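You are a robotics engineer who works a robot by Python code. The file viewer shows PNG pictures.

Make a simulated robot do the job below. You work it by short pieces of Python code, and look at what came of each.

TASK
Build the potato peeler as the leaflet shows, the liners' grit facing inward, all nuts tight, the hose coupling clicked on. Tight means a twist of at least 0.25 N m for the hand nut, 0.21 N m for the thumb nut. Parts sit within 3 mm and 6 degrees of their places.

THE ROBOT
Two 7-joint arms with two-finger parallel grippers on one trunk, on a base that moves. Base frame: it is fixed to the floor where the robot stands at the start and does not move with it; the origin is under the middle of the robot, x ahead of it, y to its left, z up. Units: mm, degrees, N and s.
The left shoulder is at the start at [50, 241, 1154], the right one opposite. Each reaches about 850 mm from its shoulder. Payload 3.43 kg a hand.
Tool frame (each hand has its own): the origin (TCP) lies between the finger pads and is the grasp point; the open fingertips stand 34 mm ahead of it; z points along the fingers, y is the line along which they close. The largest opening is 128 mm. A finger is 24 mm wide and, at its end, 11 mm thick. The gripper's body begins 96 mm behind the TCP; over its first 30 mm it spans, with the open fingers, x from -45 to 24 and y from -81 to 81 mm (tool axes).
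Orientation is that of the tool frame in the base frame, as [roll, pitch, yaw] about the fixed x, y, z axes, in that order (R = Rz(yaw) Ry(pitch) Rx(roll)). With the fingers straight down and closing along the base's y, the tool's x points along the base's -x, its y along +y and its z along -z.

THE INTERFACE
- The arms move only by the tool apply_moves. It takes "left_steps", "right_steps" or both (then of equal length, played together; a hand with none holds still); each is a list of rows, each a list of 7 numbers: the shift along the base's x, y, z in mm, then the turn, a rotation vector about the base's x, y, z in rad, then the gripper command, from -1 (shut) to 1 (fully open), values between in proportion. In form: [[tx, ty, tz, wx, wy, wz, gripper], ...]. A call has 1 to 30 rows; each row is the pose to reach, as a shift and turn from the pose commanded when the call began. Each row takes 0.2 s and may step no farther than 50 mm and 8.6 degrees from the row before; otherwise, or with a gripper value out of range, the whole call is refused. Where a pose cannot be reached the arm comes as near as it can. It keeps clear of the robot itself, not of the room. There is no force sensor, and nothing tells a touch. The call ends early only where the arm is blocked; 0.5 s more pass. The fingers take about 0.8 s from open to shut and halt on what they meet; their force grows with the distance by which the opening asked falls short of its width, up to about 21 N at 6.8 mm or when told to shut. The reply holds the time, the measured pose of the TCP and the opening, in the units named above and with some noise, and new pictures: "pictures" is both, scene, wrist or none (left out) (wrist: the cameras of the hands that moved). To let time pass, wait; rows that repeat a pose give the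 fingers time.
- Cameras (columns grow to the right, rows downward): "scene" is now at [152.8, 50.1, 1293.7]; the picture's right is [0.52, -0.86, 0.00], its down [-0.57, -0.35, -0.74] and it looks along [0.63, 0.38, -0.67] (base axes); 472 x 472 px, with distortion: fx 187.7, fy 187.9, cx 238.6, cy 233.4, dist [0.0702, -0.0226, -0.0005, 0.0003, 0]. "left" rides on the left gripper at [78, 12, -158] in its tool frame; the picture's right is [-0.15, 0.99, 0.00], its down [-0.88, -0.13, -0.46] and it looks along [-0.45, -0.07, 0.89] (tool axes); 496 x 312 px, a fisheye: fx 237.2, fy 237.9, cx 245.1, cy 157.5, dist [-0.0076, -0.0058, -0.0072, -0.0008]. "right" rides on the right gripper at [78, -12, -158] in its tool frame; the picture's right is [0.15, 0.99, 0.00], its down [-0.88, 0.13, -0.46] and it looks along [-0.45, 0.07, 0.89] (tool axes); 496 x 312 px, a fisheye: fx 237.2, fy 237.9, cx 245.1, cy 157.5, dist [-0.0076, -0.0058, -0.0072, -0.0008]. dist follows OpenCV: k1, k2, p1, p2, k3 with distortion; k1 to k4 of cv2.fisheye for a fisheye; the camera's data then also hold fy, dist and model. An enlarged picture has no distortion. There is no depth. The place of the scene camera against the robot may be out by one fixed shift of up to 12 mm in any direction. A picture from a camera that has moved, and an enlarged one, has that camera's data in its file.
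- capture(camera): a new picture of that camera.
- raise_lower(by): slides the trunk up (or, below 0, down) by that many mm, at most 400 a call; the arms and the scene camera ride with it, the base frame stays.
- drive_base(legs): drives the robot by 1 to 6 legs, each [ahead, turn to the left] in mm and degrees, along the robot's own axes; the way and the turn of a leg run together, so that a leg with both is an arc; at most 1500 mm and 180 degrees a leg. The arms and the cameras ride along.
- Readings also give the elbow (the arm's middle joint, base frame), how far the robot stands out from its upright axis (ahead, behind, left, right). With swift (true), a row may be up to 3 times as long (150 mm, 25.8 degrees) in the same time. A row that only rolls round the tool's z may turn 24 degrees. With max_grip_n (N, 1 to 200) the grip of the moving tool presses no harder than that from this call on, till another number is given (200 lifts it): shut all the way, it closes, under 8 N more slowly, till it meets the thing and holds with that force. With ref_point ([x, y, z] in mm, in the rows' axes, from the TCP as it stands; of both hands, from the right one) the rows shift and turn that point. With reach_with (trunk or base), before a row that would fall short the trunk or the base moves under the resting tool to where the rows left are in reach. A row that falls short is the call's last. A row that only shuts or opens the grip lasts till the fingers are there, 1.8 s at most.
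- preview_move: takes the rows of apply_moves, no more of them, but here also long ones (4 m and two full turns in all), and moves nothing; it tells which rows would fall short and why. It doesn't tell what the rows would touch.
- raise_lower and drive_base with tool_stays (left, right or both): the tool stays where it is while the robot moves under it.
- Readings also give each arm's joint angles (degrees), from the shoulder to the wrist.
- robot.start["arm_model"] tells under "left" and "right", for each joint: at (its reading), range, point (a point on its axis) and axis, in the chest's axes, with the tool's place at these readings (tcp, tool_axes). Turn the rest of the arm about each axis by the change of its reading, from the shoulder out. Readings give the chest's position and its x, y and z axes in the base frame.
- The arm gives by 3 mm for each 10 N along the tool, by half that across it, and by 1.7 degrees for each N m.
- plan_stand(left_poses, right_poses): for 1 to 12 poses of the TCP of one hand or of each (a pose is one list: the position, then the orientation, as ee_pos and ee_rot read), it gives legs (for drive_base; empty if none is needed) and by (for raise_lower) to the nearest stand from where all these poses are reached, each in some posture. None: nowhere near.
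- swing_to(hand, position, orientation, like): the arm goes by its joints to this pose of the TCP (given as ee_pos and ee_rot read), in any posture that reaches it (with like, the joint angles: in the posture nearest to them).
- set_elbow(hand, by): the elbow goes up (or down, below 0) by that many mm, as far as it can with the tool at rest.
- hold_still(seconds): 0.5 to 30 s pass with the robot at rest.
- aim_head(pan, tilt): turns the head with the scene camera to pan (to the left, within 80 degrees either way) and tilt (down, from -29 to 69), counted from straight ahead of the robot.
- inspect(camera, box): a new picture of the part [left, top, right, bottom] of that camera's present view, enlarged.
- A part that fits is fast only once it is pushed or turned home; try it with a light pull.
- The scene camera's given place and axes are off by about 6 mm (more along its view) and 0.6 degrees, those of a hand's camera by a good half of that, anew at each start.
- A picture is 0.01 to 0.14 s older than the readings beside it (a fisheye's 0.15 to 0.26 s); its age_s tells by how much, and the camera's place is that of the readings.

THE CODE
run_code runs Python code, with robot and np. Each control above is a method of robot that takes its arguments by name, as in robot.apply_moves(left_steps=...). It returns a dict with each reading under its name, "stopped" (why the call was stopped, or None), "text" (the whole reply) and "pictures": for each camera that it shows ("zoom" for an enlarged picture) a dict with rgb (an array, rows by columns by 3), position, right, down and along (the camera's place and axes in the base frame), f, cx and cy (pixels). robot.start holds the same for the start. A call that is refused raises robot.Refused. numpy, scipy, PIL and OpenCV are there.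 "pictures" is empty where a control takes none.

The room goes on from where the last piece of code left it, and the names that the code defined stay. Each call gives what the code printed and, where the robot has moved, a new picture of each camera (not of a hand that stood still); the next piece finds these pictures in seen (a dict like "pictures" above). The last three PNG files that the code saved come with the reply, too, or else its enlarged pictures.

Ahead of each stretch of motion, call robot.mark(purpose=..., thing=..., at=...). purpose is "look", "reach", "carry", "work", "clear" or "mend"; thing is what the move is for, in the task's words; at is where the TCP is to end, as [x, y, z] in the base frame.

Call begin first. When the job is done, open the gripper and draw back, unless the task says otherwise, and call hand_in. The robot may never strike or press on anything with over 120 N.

Request:
begin()

```text
The code runs in /workdir/runs/start0.
t: 0.0
left_ee_pos: [412.2, 446.6, 1065.6]
left_ee_rot: [179.9, 0.0, -179.9]
left_width: 127.8
left_joint angles: [-20.3, 117.7, 25.8, 94.9, 116.0, -90.6, 16.1]
left_elbow: [121.0, 511.9, 1291.2]
right_ee_pos: [370.9, 28.1, 1130.9]
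right_ee_rot: [180.0, 0.1, 180.0]
right_width: 128.1
right_joint angles: [118.6, 7.6, -84.1, 87.1, -61.8, 100.1, -96.4]
right_elbow: [321.0, -264.2, 1305.3]
trunk travel left (down, up): [-325.0, 76.0]
robot x, y, heading: [2.2, 1.8, -0.2]
stands out: [458.0, 280.0, 579.0, 318.0]
chest position: [0.5, 0.7, 1153.4]
chest axes: [[1.0, 0.0, 0.0], [0.0, 1.0, 0.0], [0.0, 0.0, 1.0]]
head pan, tilt: [31.2, 42.1]
at 0 s; pictures: scene, right, left
```

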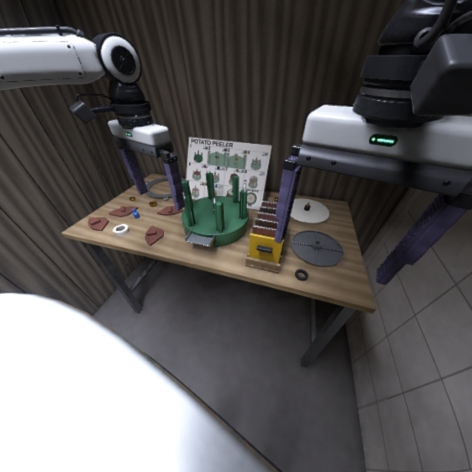

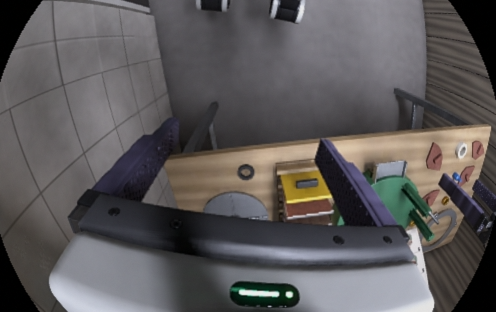

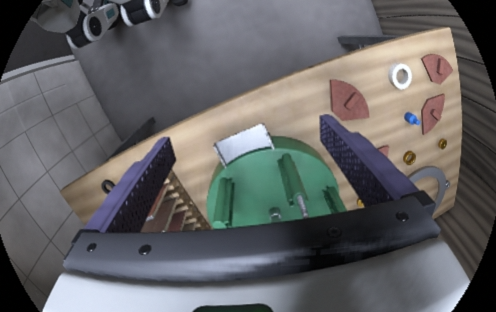

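```python
from PIL import Image
import cv2, json
print({k:v for k,v in robot.start.items() if k not in ('pictures','text')})
def show(p,name,scale=1):
    im=Image.fromarray(p['rgb'])
    if scale!=1: im=im.resize((int(im.width*scale),int(im.height*scale)),Image.LANCZOS)
    im.save(name)
r=robot.inspect(camera='scene',box=[180,128,280,228])
p=r['pictures']['zoom']; print({k:v for k,v in p.items() if k!='rgb'}, p['rgb'].shape)
show(p,'a.png')
r=robot.inspect(camera='scene',box=[70,150,190,270]); show(r['pictures']['zoom'],'b.png')
r=robot.inspect(camera='scene',box=[230,170,360,300]); show(r['pictures']['zoom'],'c.png')
```

```text
{'stopped': None, 't': 0.0, 'left_ee_pos': [412.2, 446.6, 1065.6], 'left_ee_rot': [179.9, 0.0, -179.9], 'left_width': 127.8, 'left_joint angles': [-20.3, 117.7, 25.8, 94.9, 116.0, -90.6, 16.1], 'left_elbow': [121.0, 511.9, 1291.2], 'right_ee_pos': [370.9, 28.1, 1130.9], 'right_ee_rot': [180.0, 0.1, 180.0], 'right_width': 128.1, 'right_joint angles': [118.6, 7.6, -84.1, 87.1, -61.8, 100.1, -96.4], 'right_elbow': [321.0, -264.2, 1305.3], 'trunk travel left (down, up)': [-325.0, 76.0], 'robot x, y, heading': [2.2, 1.8, -0.2], 'stands out': [458.0, 280.0, 579.0, 318.0], 'chest position': [0.5, 0.7, 1153.4], 'chest axes': [[1.0, 0.0, 0.0], [0.0, 1.0, 0.0], [0.0, 0.0, 1.0]], 'head pan, tilt': [31.2, 42.1], 'arm_model': {'left': {'at': [-20.35, 117.71, 25.8, 94.92, 116.04, -90.62, 16.11], 'range': [[-66.0, 170.0], [-23.0, 147.0], [-147.0, 147.0], [2.0, 144.0], [-164.0, 164.0], [-115.0, 115.0], [-172.0, 172.0]], 'point': [[50.0, 176.7, 0.0], [50.0, 241.1, 0.0], [65.0, 323.5, 40.6], [119.7, 511.5, 136.1], [216.8, 502.2, 145.9], [412.8, 445.6, 148.1], [412.8, 445.6, 93.1]], 'axis': [[0.0, -1.0, 0.0], [0.9376, 0.0, -0.3477], [-0.1617, -0.8853, -0.436],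 [0.131, 0.4187, -0.8986], [-0.9607, 0.2775, -0.0107], [-0.2776, -0.9607, 0.0004], [0.0002, 0.0003, 1.0]], 'slides': [False, False, False, False, False, False, False], 'tcp': [412.8, 445.5, -87.9], 'tool_axes': [[-1.0, 0.0001, 0.0002], [0.0001, 1.0, -0.0003], [-0.0002, -0.0003, -1.0]]}, 'right': {'at': [118.56, 7.56, -84.1, 87.08, -61.79, 100.14, -96.39], 'range': [[-66.0, 170.0], [-23.0, 147.0], [-147.0, 147.0], [2.0, 144.0], [-164.0, 164.0], [-115.0, 115.0], [-172.0, 172.0]], 'point': [[50.0, -176.8, 0.0], [50.0, -241.2, 0.0], [131.0, -253.4, 44.1], [321.2, -262.2, 150.0], [349.1, -171.9, 176.2], [371.6, 27.6, 212.3], [371.6, 27.6, 157.3]], 'axis': [[0.0, -1.0, 0.0], [0.478, 0.0, -0.8783], [0.8707, -0.1315, 0.4739], [-0.4874, -0.102, 0.8672], [0.11, 0.9781, 0.1768], [-0.9937, 0.1118, -0.0002], [0.0003, 0.0008, -1.0]], 'slides': [False, False, False, False, False, False, False], 'tcp': [371.6, 27.8, -23.7], 'tool_axes': [[-1.0, 0.0005, -0.0003], [0.0005, 1.0, 0.0008], [0.0003, 0.0008, -1.0]]}}}
{'position': array([ 152.8,   50.1, 1293.7]), 'right': array([ 0.5179, -0.8555,  0.    ]), 'down': array([-0.5734, -0.3471, -0.7421]), 'along': array([ 0.6348,  0.3843, -0.6703]), 'f': 890.7, 'cx': 276.3, 'cy': 493.4, 'age_s': 0.015} (472, 472, 3)
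at 0 s; pictures: a.png, b.png, c.png
```

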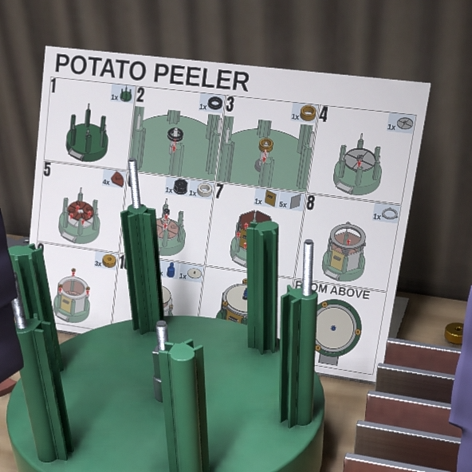

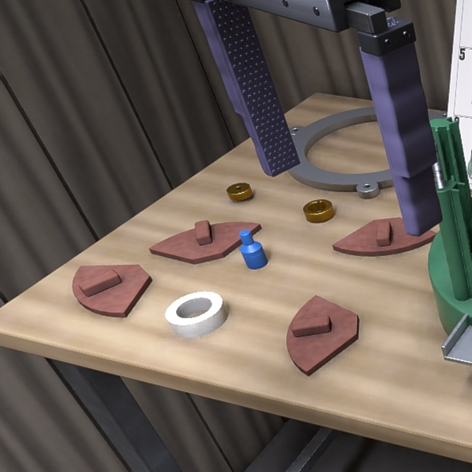

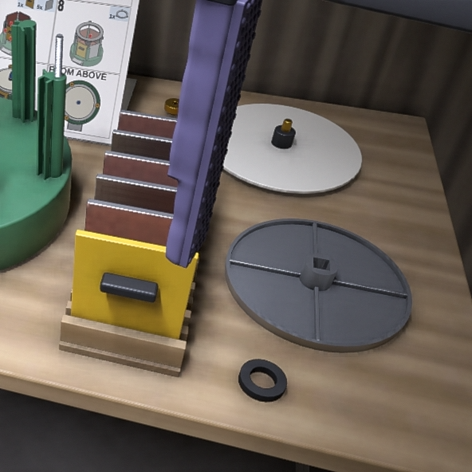

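```python
def zoom(cam,box,name,scale=2):
    r=robot.inspect(camera=cam,box=list(box)); p=r['pictures']['zoom']; show(p,name,scale); return p
zoom('scene',[186,140,232,186],'a.png')
zoom('scene',[224,142,270,188],'b.png')
zoom('scene',[184,168,230,214],'c.png')
```

```text
at 0 s; pictures: a.png, b.png, c.png
```

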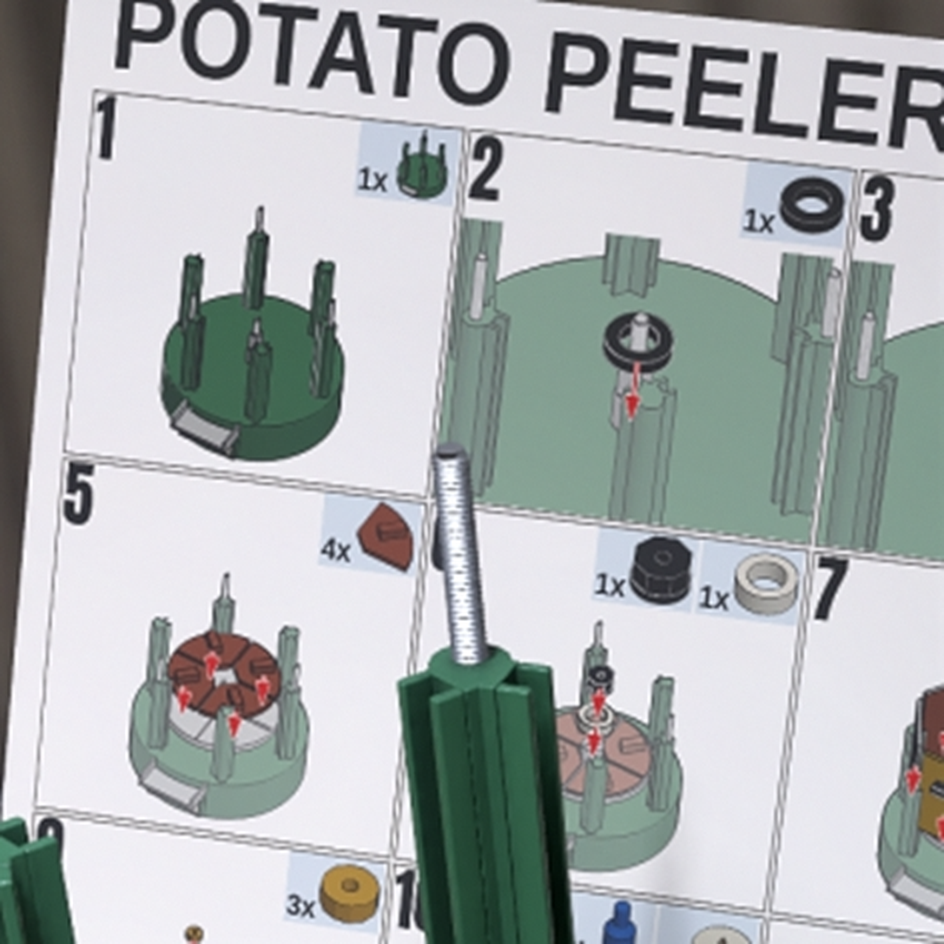

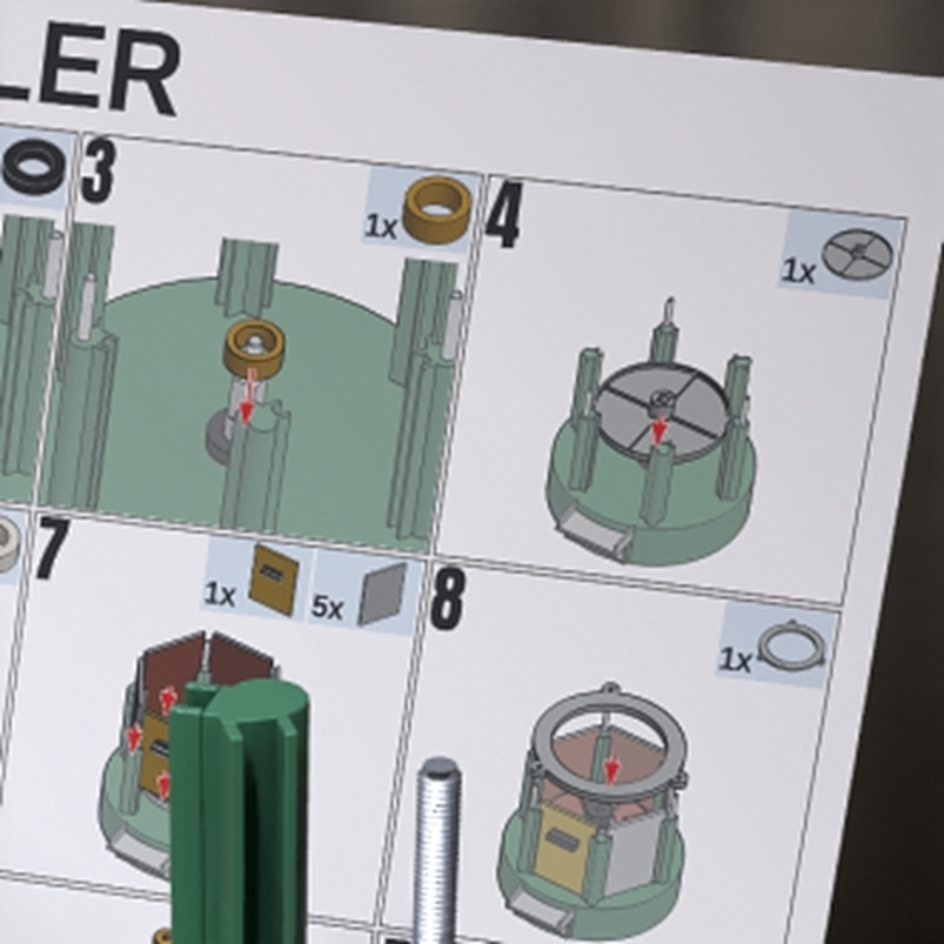

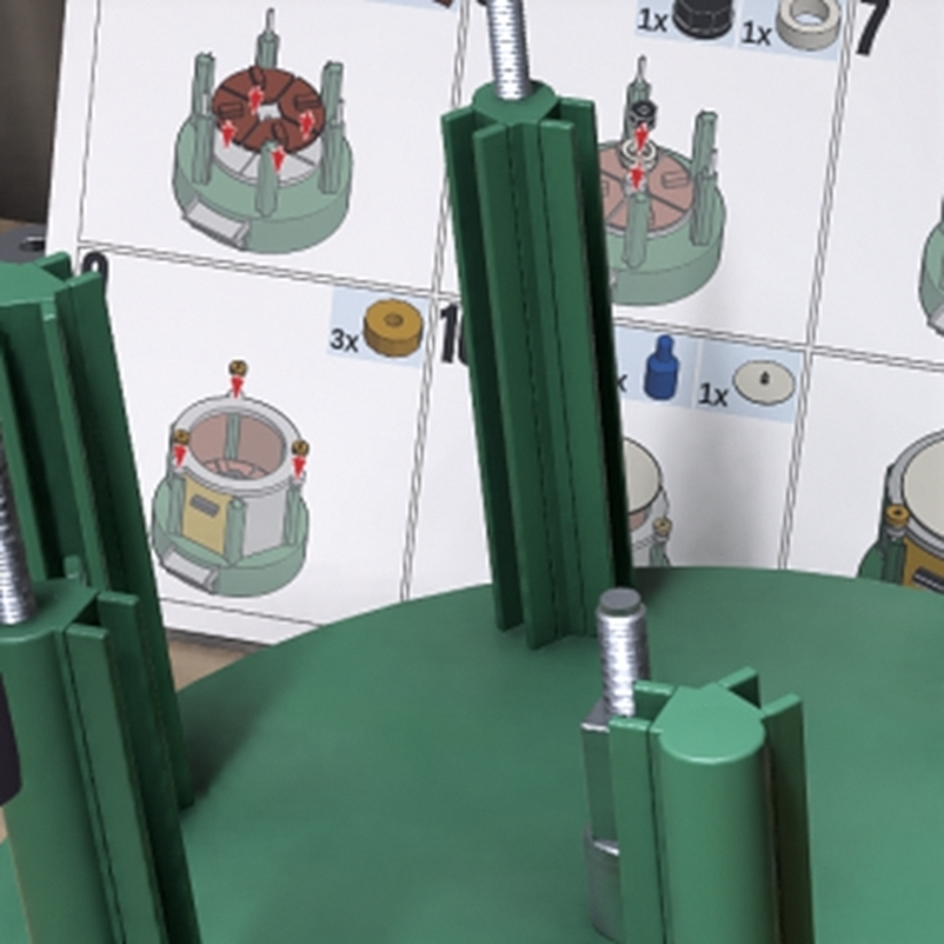

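```python
zoom('scene',[216,174,262,220],'a.png')
zoom('scene',[180,175,260,255],'b.png')
zoom('scene',[240,180,320,260],'c.png')
```

```text
at 0 s; pictures: a.png, b.png, c.png
```

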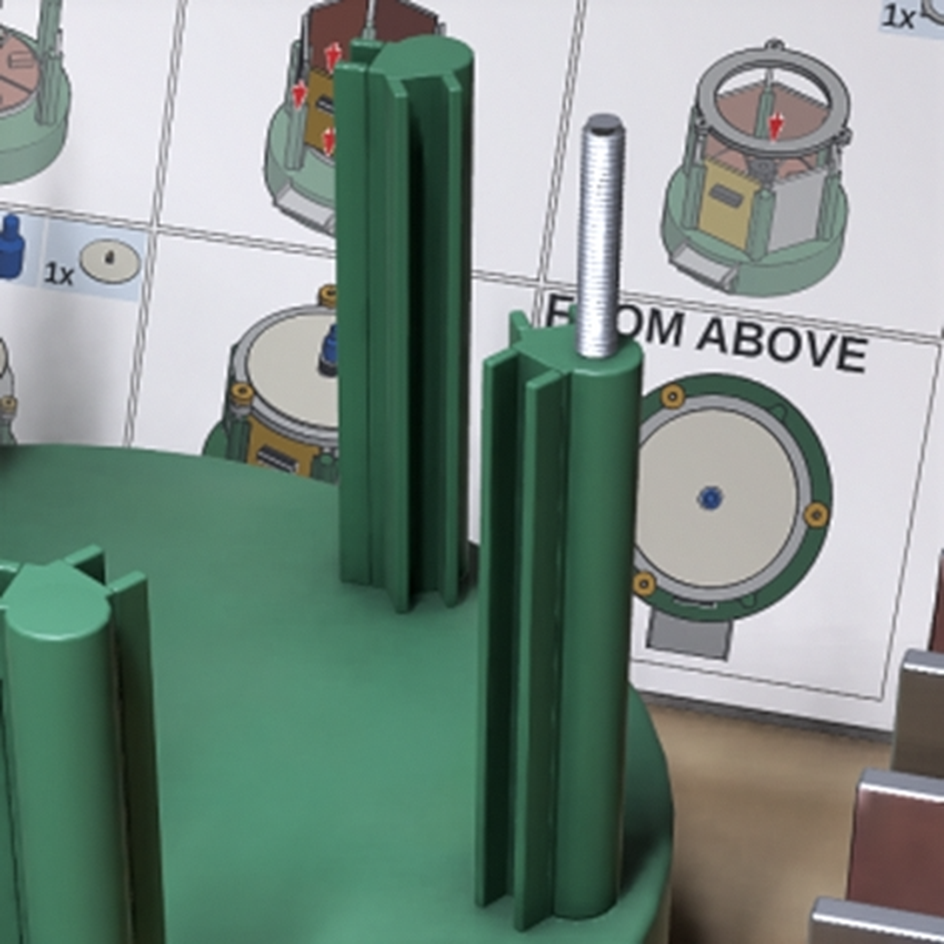

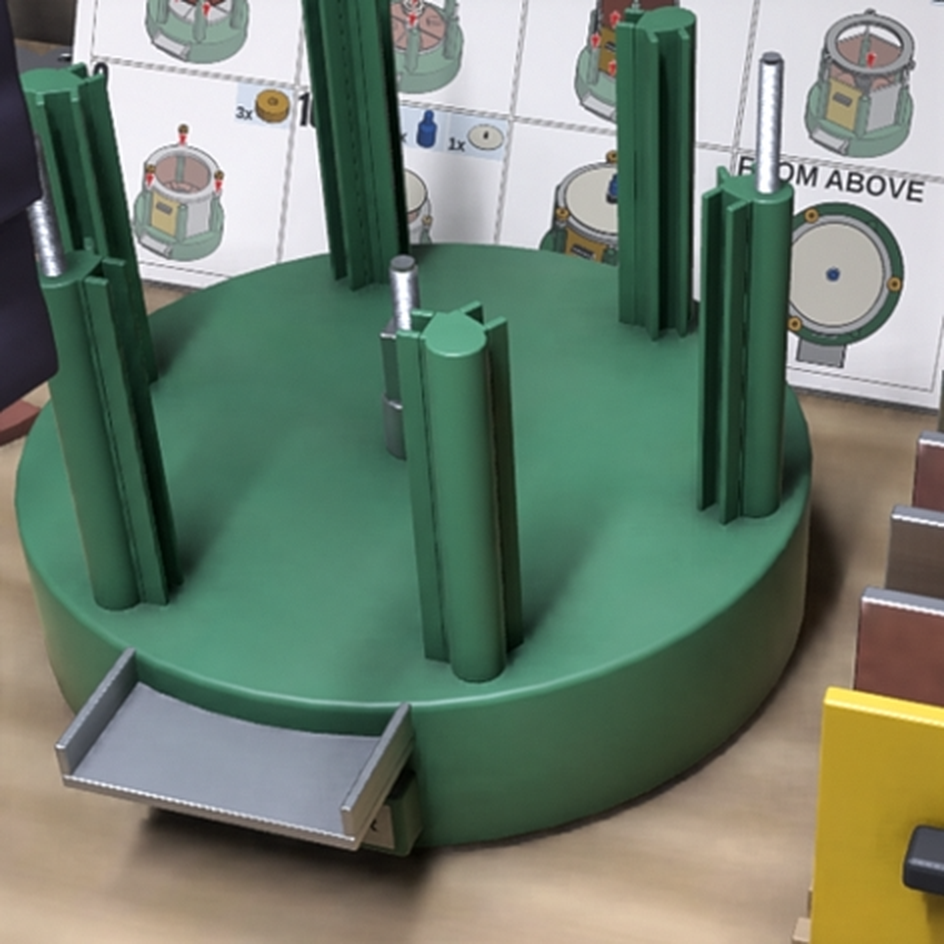

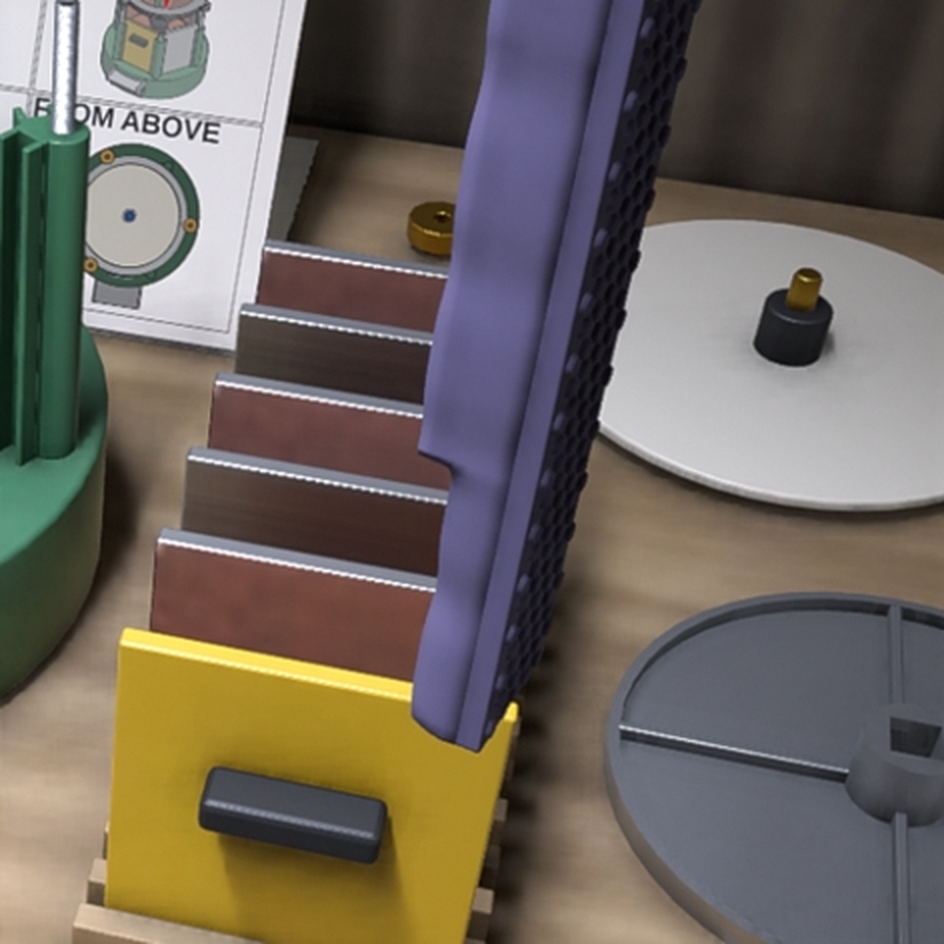

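```python
p=zoom('left',[320,10,480,170],'a.png')
print({k:v for k,v in p.items() if k!='rgb'}, p['rgb'].shape)
zoom('left',[340,110,480,230],'b.png')
zoom('right',[380,130,496,250],'c.png')
```

```text
{'position': array([ 334.9,  457.1, 1224. ]), 'right': array([ 0.145 ,  0.9894, -0.0015]), 'down': array([ 0.8812, -0.1285,  0.455 ]), 'along': array([ 0.45  , -0.0673, -0.8905]), 'f': 222.4, 'cx': 18.8, 'cy': 476.9, 'age_s': 0.17} (496, 496, 3)
at 0 s; pictures: a.png, b.png, c.png
```

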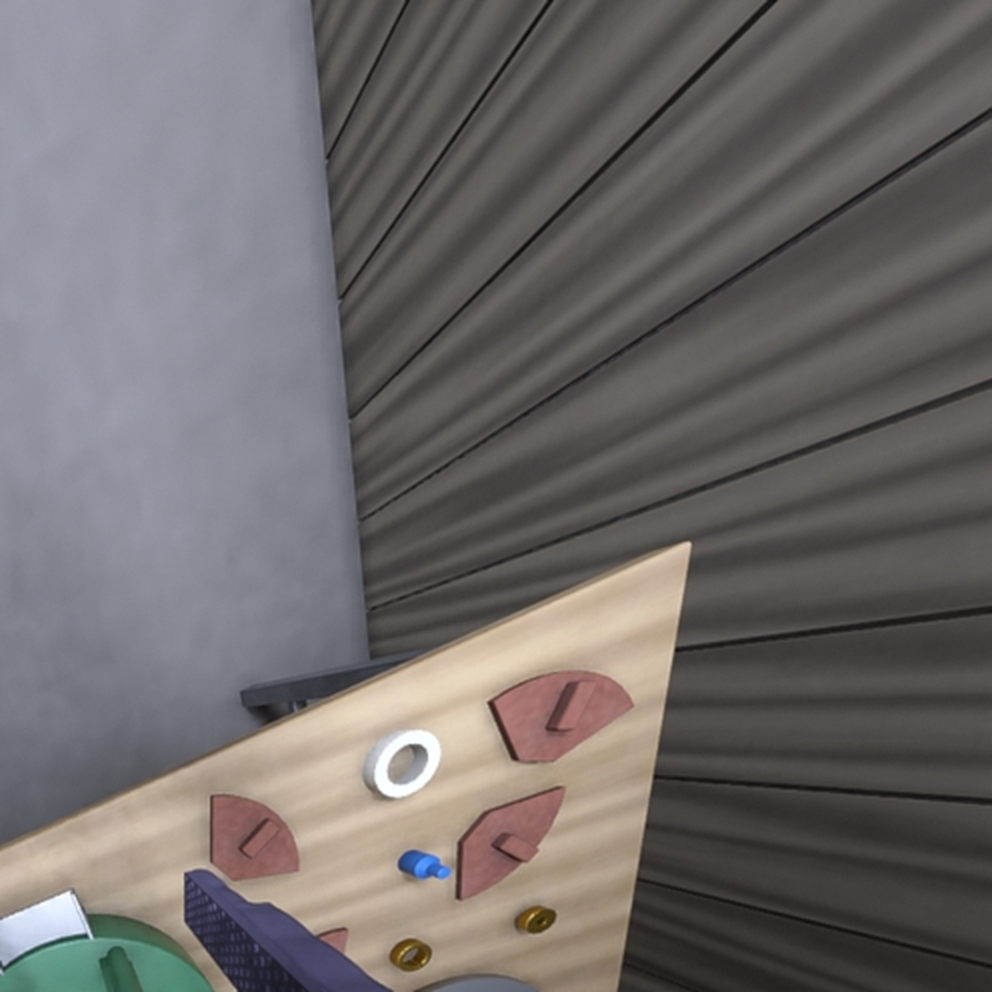

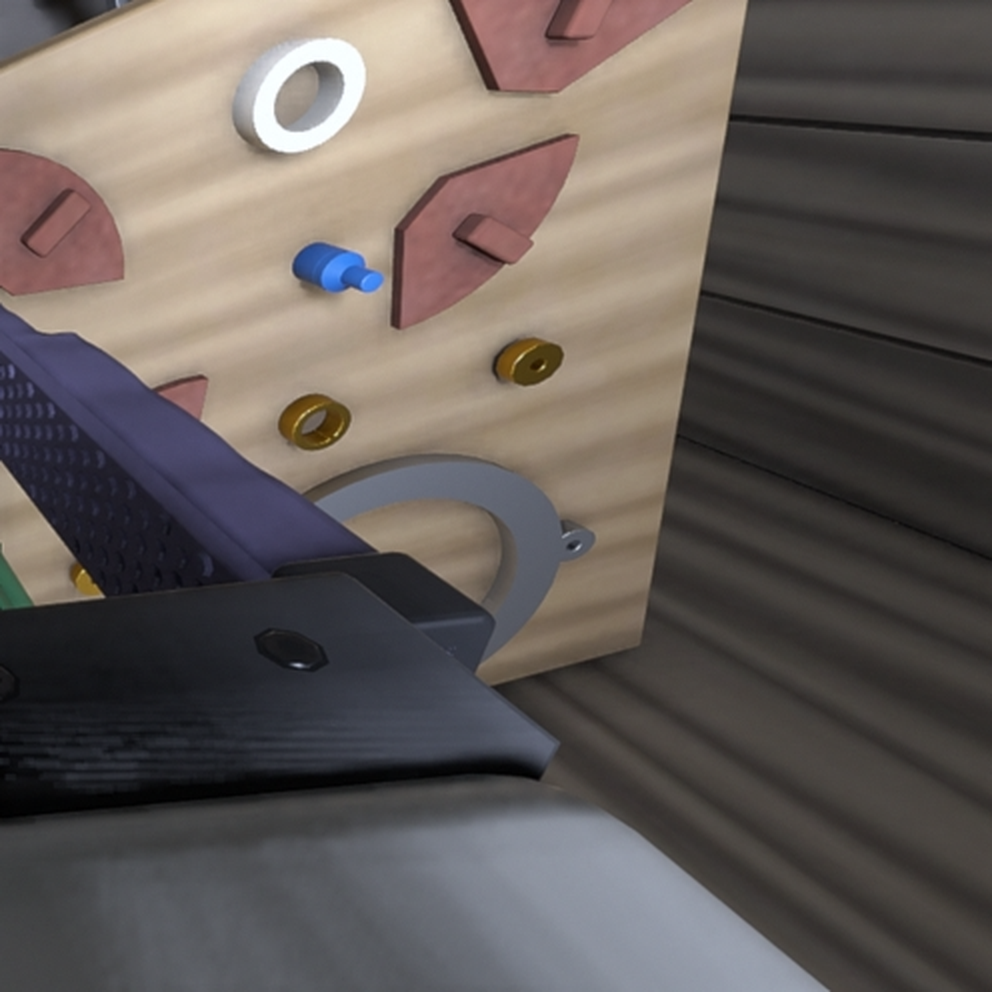

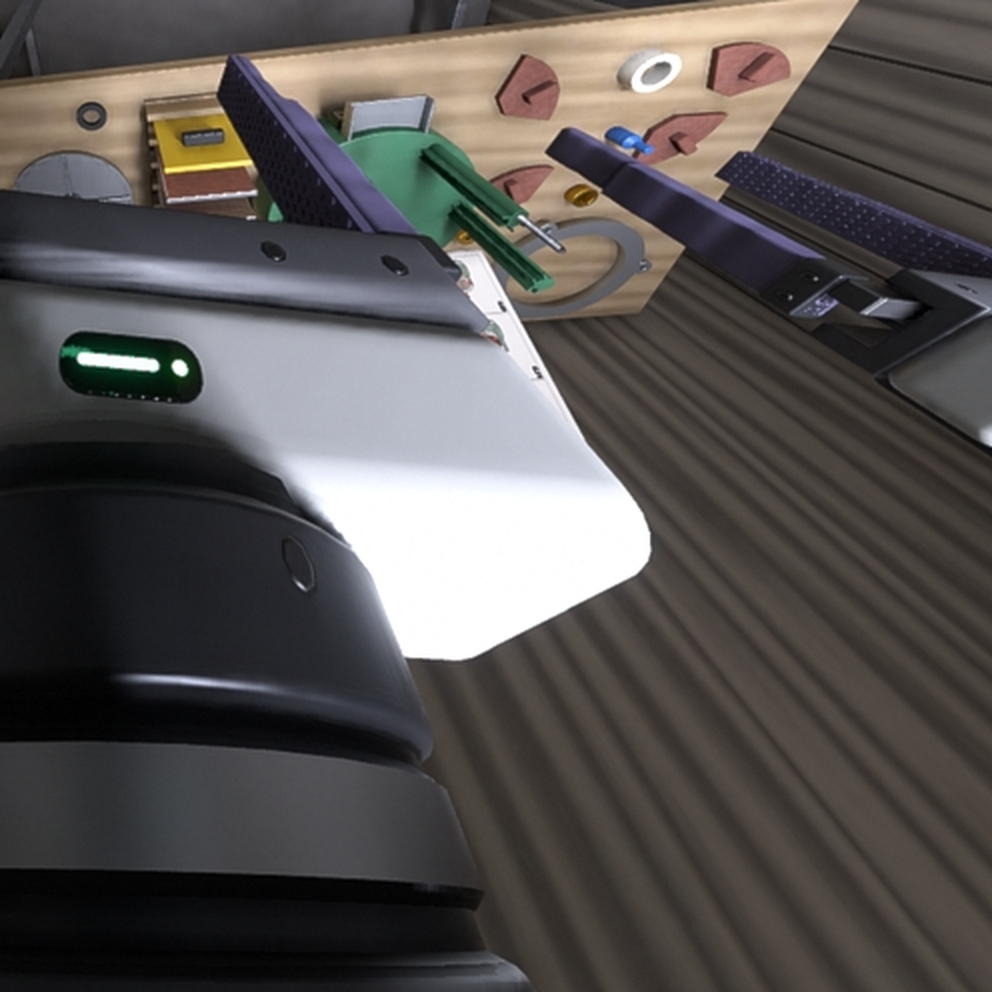

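```python
zoom('right',[190,140,350,240],'a.png')
zoom('left',[190,110,350,240],'b.png')
zoom('scene',[115,165,195,245],'c.png')
```

```text
at 0 s; pictures: a.png, b.png, c.png
```

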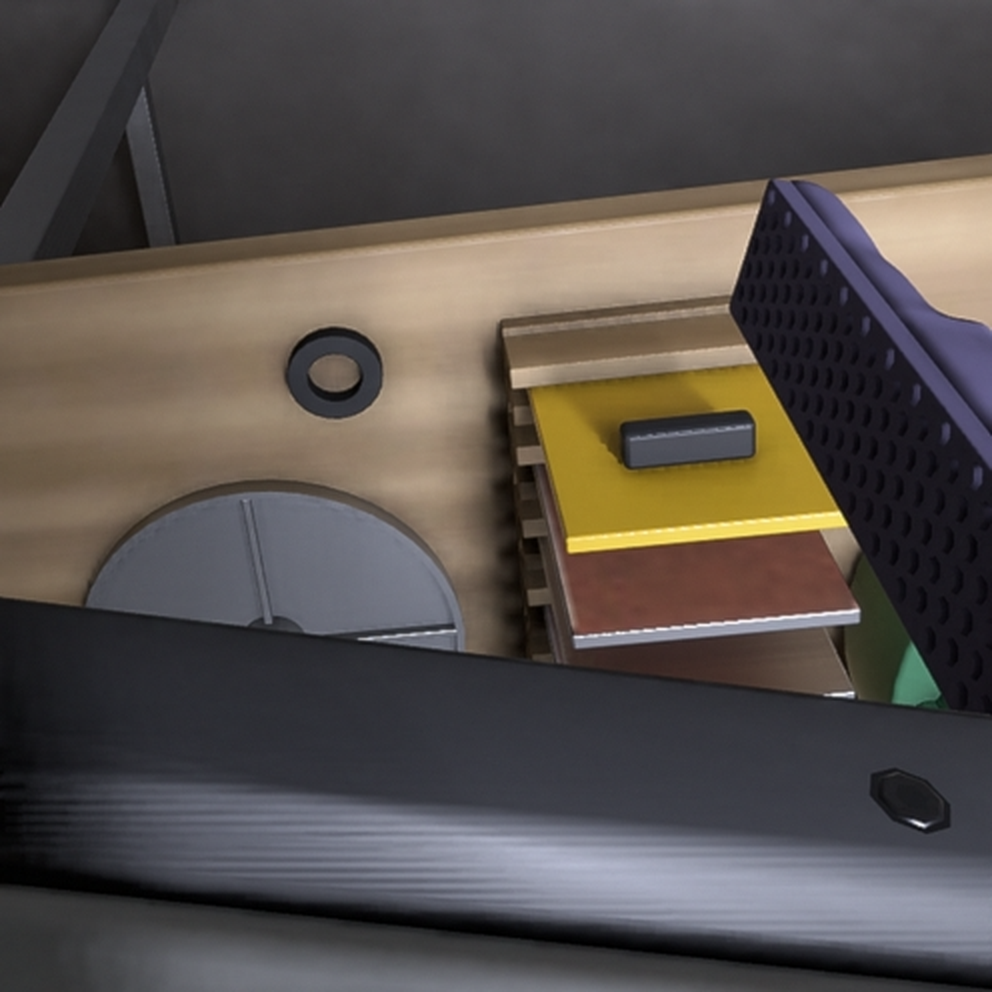

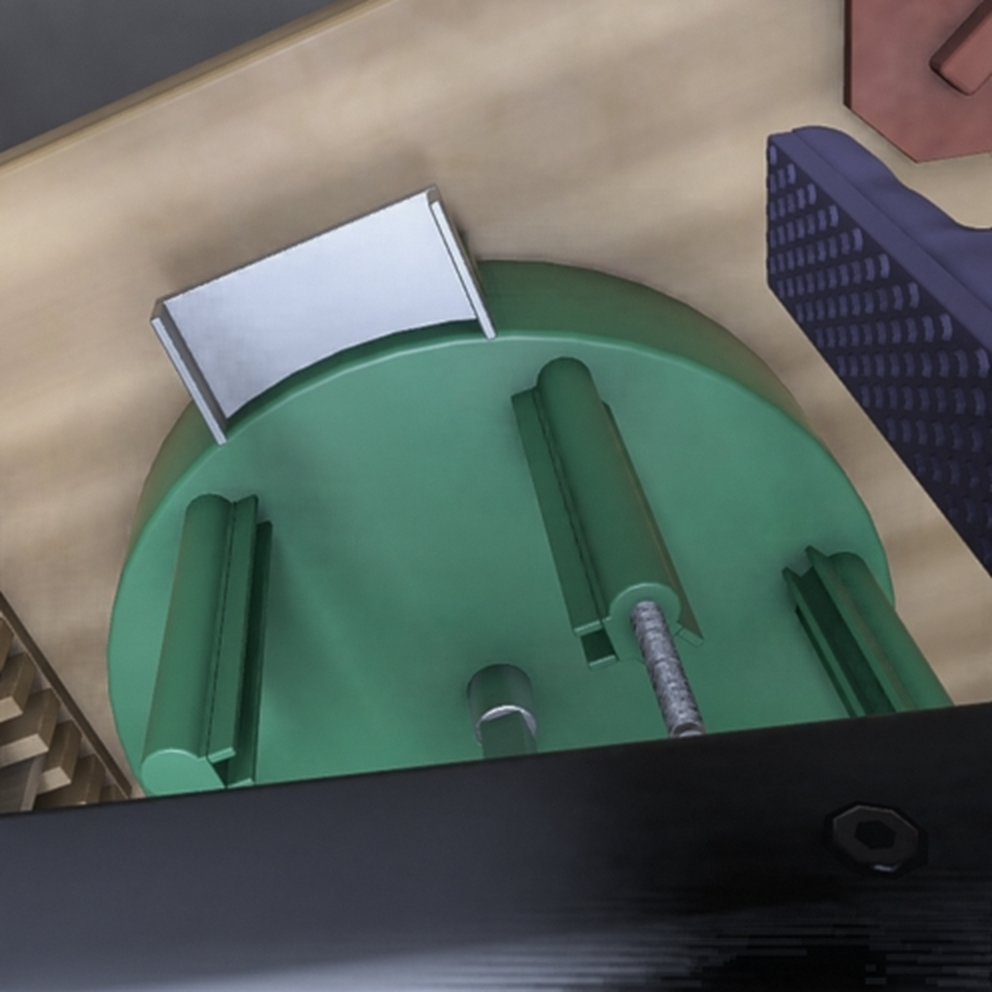

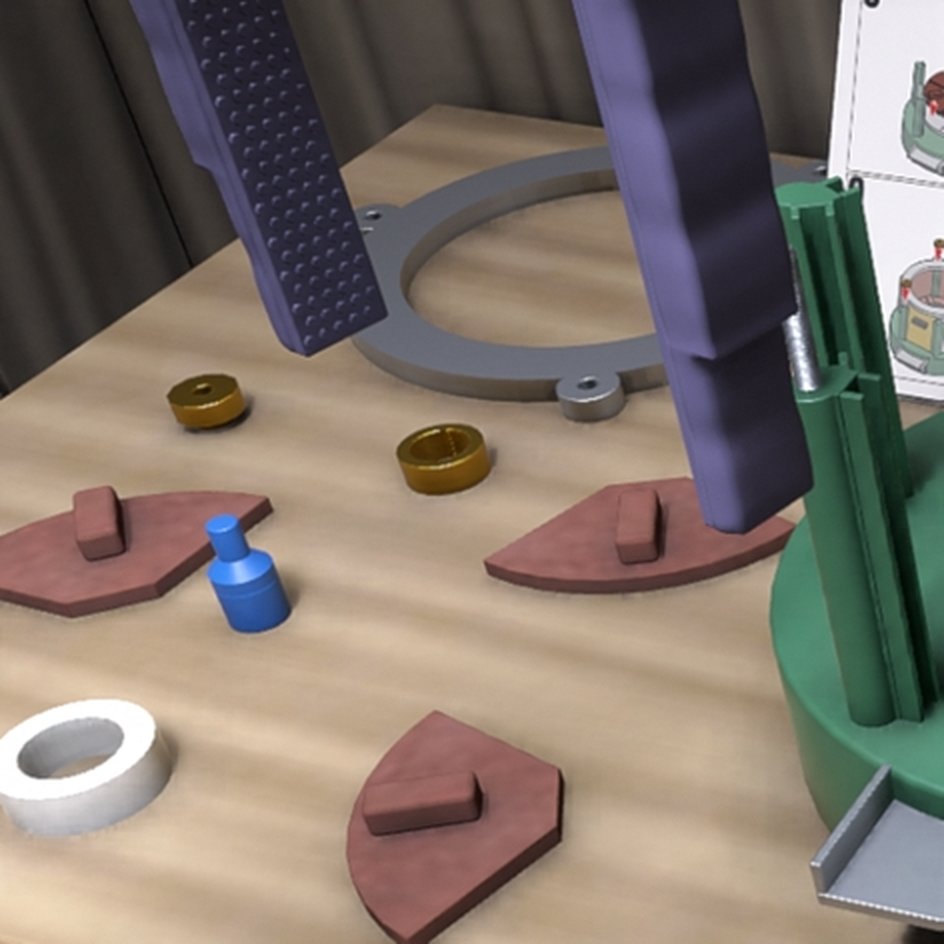

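```python
from scipy.spatial.transform import Rotation as Rot
from scipy.optimize import least_squares
np.set_printoptions(precision=2,suppress=True,linewidth=150)
PICS={}
STATE={k:v for k,v in robot.start.items() if k not in('pictures','text')}
def upd(r):
    for k,v in r.items():
        if k not in('pictures','text'): STATE[k]=v
    return r
r=robot.capture(camera='scene'); print(r.keys()); print(r['text'])
print({k:v for k,v in r['pictures']['scene'].items() if k!='rgb'})
r=robot.capture(camera='left'); print({k:v for k,v in r['pictures']['left'].items() if k!='rgb'}); print(r['text'])
r=robot.inspect(camera='left',box=[190,110,350,240]); print(r.keys()); print(r['text'])
for i in range(5):
    r=robot.capture(camera='left'); print(r.get('left_ee_pos'),r.get('left_ee_rot'),r['pictures']['left']['position'],r['pictures']['left']['along'])
```

```text
dict_keys(['stopped', 'text', 'taken', 'pictures'])
taken
{'position': array([ 152.8,   50.1, 1293.7]), 'right': array([ 0.52, -0.86,  0.  ]), 'down': array([-0.57, -0.35, -0.74]), 'along': array([ 0.63,  0.38, -0.67]), 'f': 187.7, 'cx': 238.6, 'cy': 233.4, 'fy': 187.9, 'dist': array([ 0.07, -0.02, -0.  ,  0.  ,  0.  ]), 'model': 'radial', 'age_s': 0.015}
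{'position': array([ 334.9,  457.1, 1224. ]), 'right': array([ 0.14,  0.99, -0.  ]), 'down': array([ 0.88, -0.13,  0.46]), 'along': array([ 0.45, -0.07, -0.89]), 'f': 237.2, 'cx': 245.1, 'cy': 157.5, 'fy': 237.9, 'dist': array([-0.01, -0.01, -0.01, -0.  ]), 'model': 'fisheye', 'age_s': 0.17}
taken
dict_keys(['stopped', 'text', '2.81 times; it has an f, cx and cy of its own', 'pictures'])
2.81 times; it has an f, cx and cy of its own
None None [ 334.9  457.1 1224. ] [ 0.45 -0.07 -0.89]
None None [ 334.9  457.1 1224. ] [ 0.45 -0.07 -0.89]
None None [ 334.9  457.1 1224. ] [ 0.45 -0.07 -0.89]
None None [ 334.9  457.1 1224. ] [ 0.45 -0.07 -0.89]
None None [ 334.9  457.1 1224. ] [ 0.45 -0.07 -0.89]
at 0 s; pictures: 019_zoom.png
```

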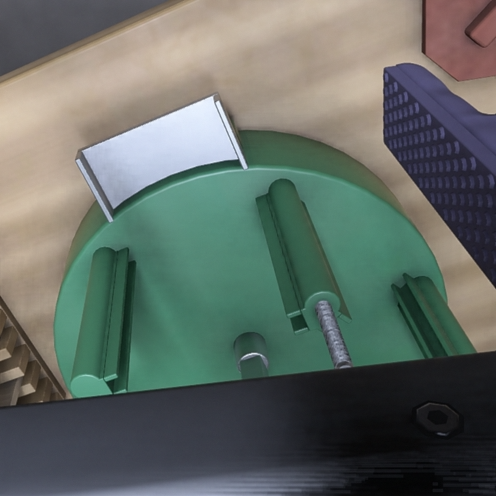

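```python
def Z(cam,box,key,name=None,scale=2):
    r=robot.inspect(camera=cam,box=[float(b) for b in box]); p=dict(r['pictures']['zoom']); p['cam']=cam; p['scale']=scale; p['state']=dict(STATE)
    PICS[key]=p
    if name: show(p,name,scale)
    return p
CAL={}  # cam -> (rotvec in cam axes, shift in cam axes)
def pose(p):
    R=np.array([p['right'],p['down'],p['along']],float).T
    U,_,Vt=np.linalg.svd(R); R=U@Vt
    c=np.array(p['position'],float)
    k=CAL.get(p.get('cam'))
    if k is not None:
        c=c+R@k[3:6]; R=R@Rot.from_rotvec(k[:3]).as_matrix()
    return c,R
def ray(key,u,v):
    p=PICS[key] if isinstance(key,str) else key
    s=p.get('scale',1); u=(u+.5)/s-.5; v=(v+.5)/s-.5
    c,R=pose(p)
    if 'dist' in p:
        K=np.array([[p['f'],0,p['cx']],[0,p['fy'],p['cy']],[0,0,1]])
        if p['model']=='fisheye': x,y=cv2.fisheye.undistortPoints(np.array([[[u,v]]],float),K,np.array(p['dist'],float))[0,0]
        else: x,y=cv2.undistortPoints(np.array([[[u,v]]],float),K,np.array(p['dist'],float))[0,0]
    else: x=(u-p['cx'])/p['f']; y=(v-p['cy'])/p['f']
    d=R@np.array([x,y,1]); return c,d/np.linalg.norm(d)
def proj(key,P):
    p=PICS[key] if isinstance(key,str) else key
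    c,R=pose(p); P=np.atleast_2d(np.array(P,float)); q=(P-c)@R
    if 'dist' in p:
        K=np.array([[p['f'],0,p['cx']],[0,p['fy'],p['cy']],[0,0,1]])
        if p['model']=='fisheye':
            r=np.hypot(q[:,0],q[:,1]); th=np.arctan2(r,q[:,2]); k=p['dist']
            td=th*(1+k[0]*th**2+k[1]*th**4+k[2]*th**6+k[3]*th**8)
            uv=np.stack([p['f']*td*q[:,0]/r+p['cx'],p['fy']*td*q[:,1]/r+p['cy']],1)
        else: uv=cv2.projectPoints(q.reshape(-1,1,3),np.zeros(3),np.zeros(3),K,np.array(p['dist'],float))[0].reshape(-1,2)
    else: uv=np.stack([p['f']*q[:,0]/q[:,2]+p['cx'],p['f']*q[:,1]/q[:,2]+p['cy']],1)
    return (uv+.5)*p.get('scale',1)-.5
def onz(key,u,v,z):
    c,d=ray(key,u,v); return c+d*(z-c[2])/d[2]
def tri(*obs):
    A=np.zeros((3,3)); b=np.zeros(3); rs=[ray(*o) for o in obs]
    for c,d in rs:
        M=np.eye(3)-np.outer(d,d); A+=M; b+=M@c
    P=np.linalg.solve(A,b)
    return P,[round(float(np.linalg.norm(np.cross(P-c,d))),1) for c,d in rs]
Z('right',[190,140,350,240],'r0a'); Z('left',[190,110,350,240],'l0a'); Z('scene',[115,165,195,245],'s0L')
Z('left',[340,110,480,230],'l0b'); Z('scene',[230,170,360,300],'s0R',scale=1); Z('scene',[180,175,260,255],'s0B'); Z('scene',[240,180,320,260],'s0K')
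Z('left',[320,10,480,170],'l0c');Z('scene',[70,150,190,270],'s0LL',scale=1)
print('seal',tri(('r0a',335,376),('s0R',263,378)))
print('white',tri(('l0b',308,96),('s0L',70,748)))
print('blue top',tri(('l0b',372,281),('s0L',222,524)))
print('nut',tri(('l0b',538,364),('s0L',203,388)))
print('spacer',tri(('l0b',321,425),('s0L',441,444)))
print('chute',tri(('l0a',494,337),('s0B',133,651)),tri(('l0a',221,443),('s0B',407,704)))
print('stud FL base',tri(('l0a',643,604),('s0B',52,274)))
print('door top',tri(('r0a',568,546),('s0K',517,707)))
print('table corner',tri(('l0c',690,542),('s0LL',0,327)),tri(('l0b',641,645),('s0L',437,105)))
```

```text
seal (array([638.92,  69.09, 704.16]), [1.0, 1.0])
white (array([418.33, 795.35, 767.51]), [2.4, 2.4])
blue top (array([526.97, 846.44, 781.76]), [1.6, 1.6])
nut (array([ 621.29, 1008.66,  742.76]), [1.5, 1.5])
spacer (array([644.08, 869.61, 747.33]), [0.5, 0.5])
chute (array([526.56, 484.41, 821.07]), [3.3, 3.3]) (array([547.86, 388.75, 828.25]), [4.7, 4.7])
stud FL base (array([546.92, 507.08, 944.66]), [3.7, 3.7])
door top (array([603.22, 154.52, 870.27]), [1.8, 1.8])
table corner (array([290.62, 969.7 , 761.35]), [13.9, 13.9]) (array([ 952.88, 1256.83,  694.51]), [4.4, 4.4])
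at 0 s; pictures: 031_zoom.png, 032_zoom.png, 033_zoom.png
```

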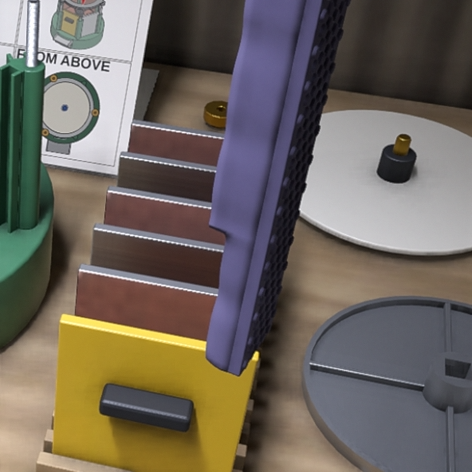

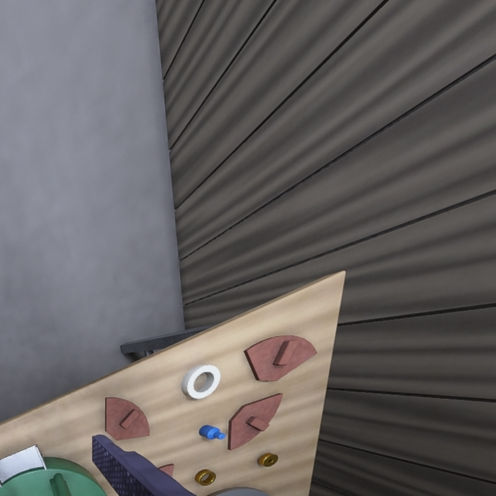

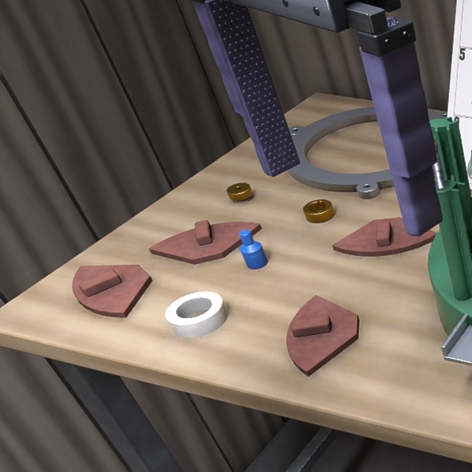

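```python
def C(cam,key,name=None,scale=2):
    r=robot.capture(camera=cam); p=dict(r['pictures'][cam]); p['cam']=cam; p['scale']=scale; p['state']=dict(STATE); PICS[key]=p
    if name: show(p,name,scale)
    return p
C('scene','s0','a.png'); C('right','r0','b.png',3); C('left','l0','c.png',3)
```

```text
at 0 s; pictures: a.png, b.png, c.png
```

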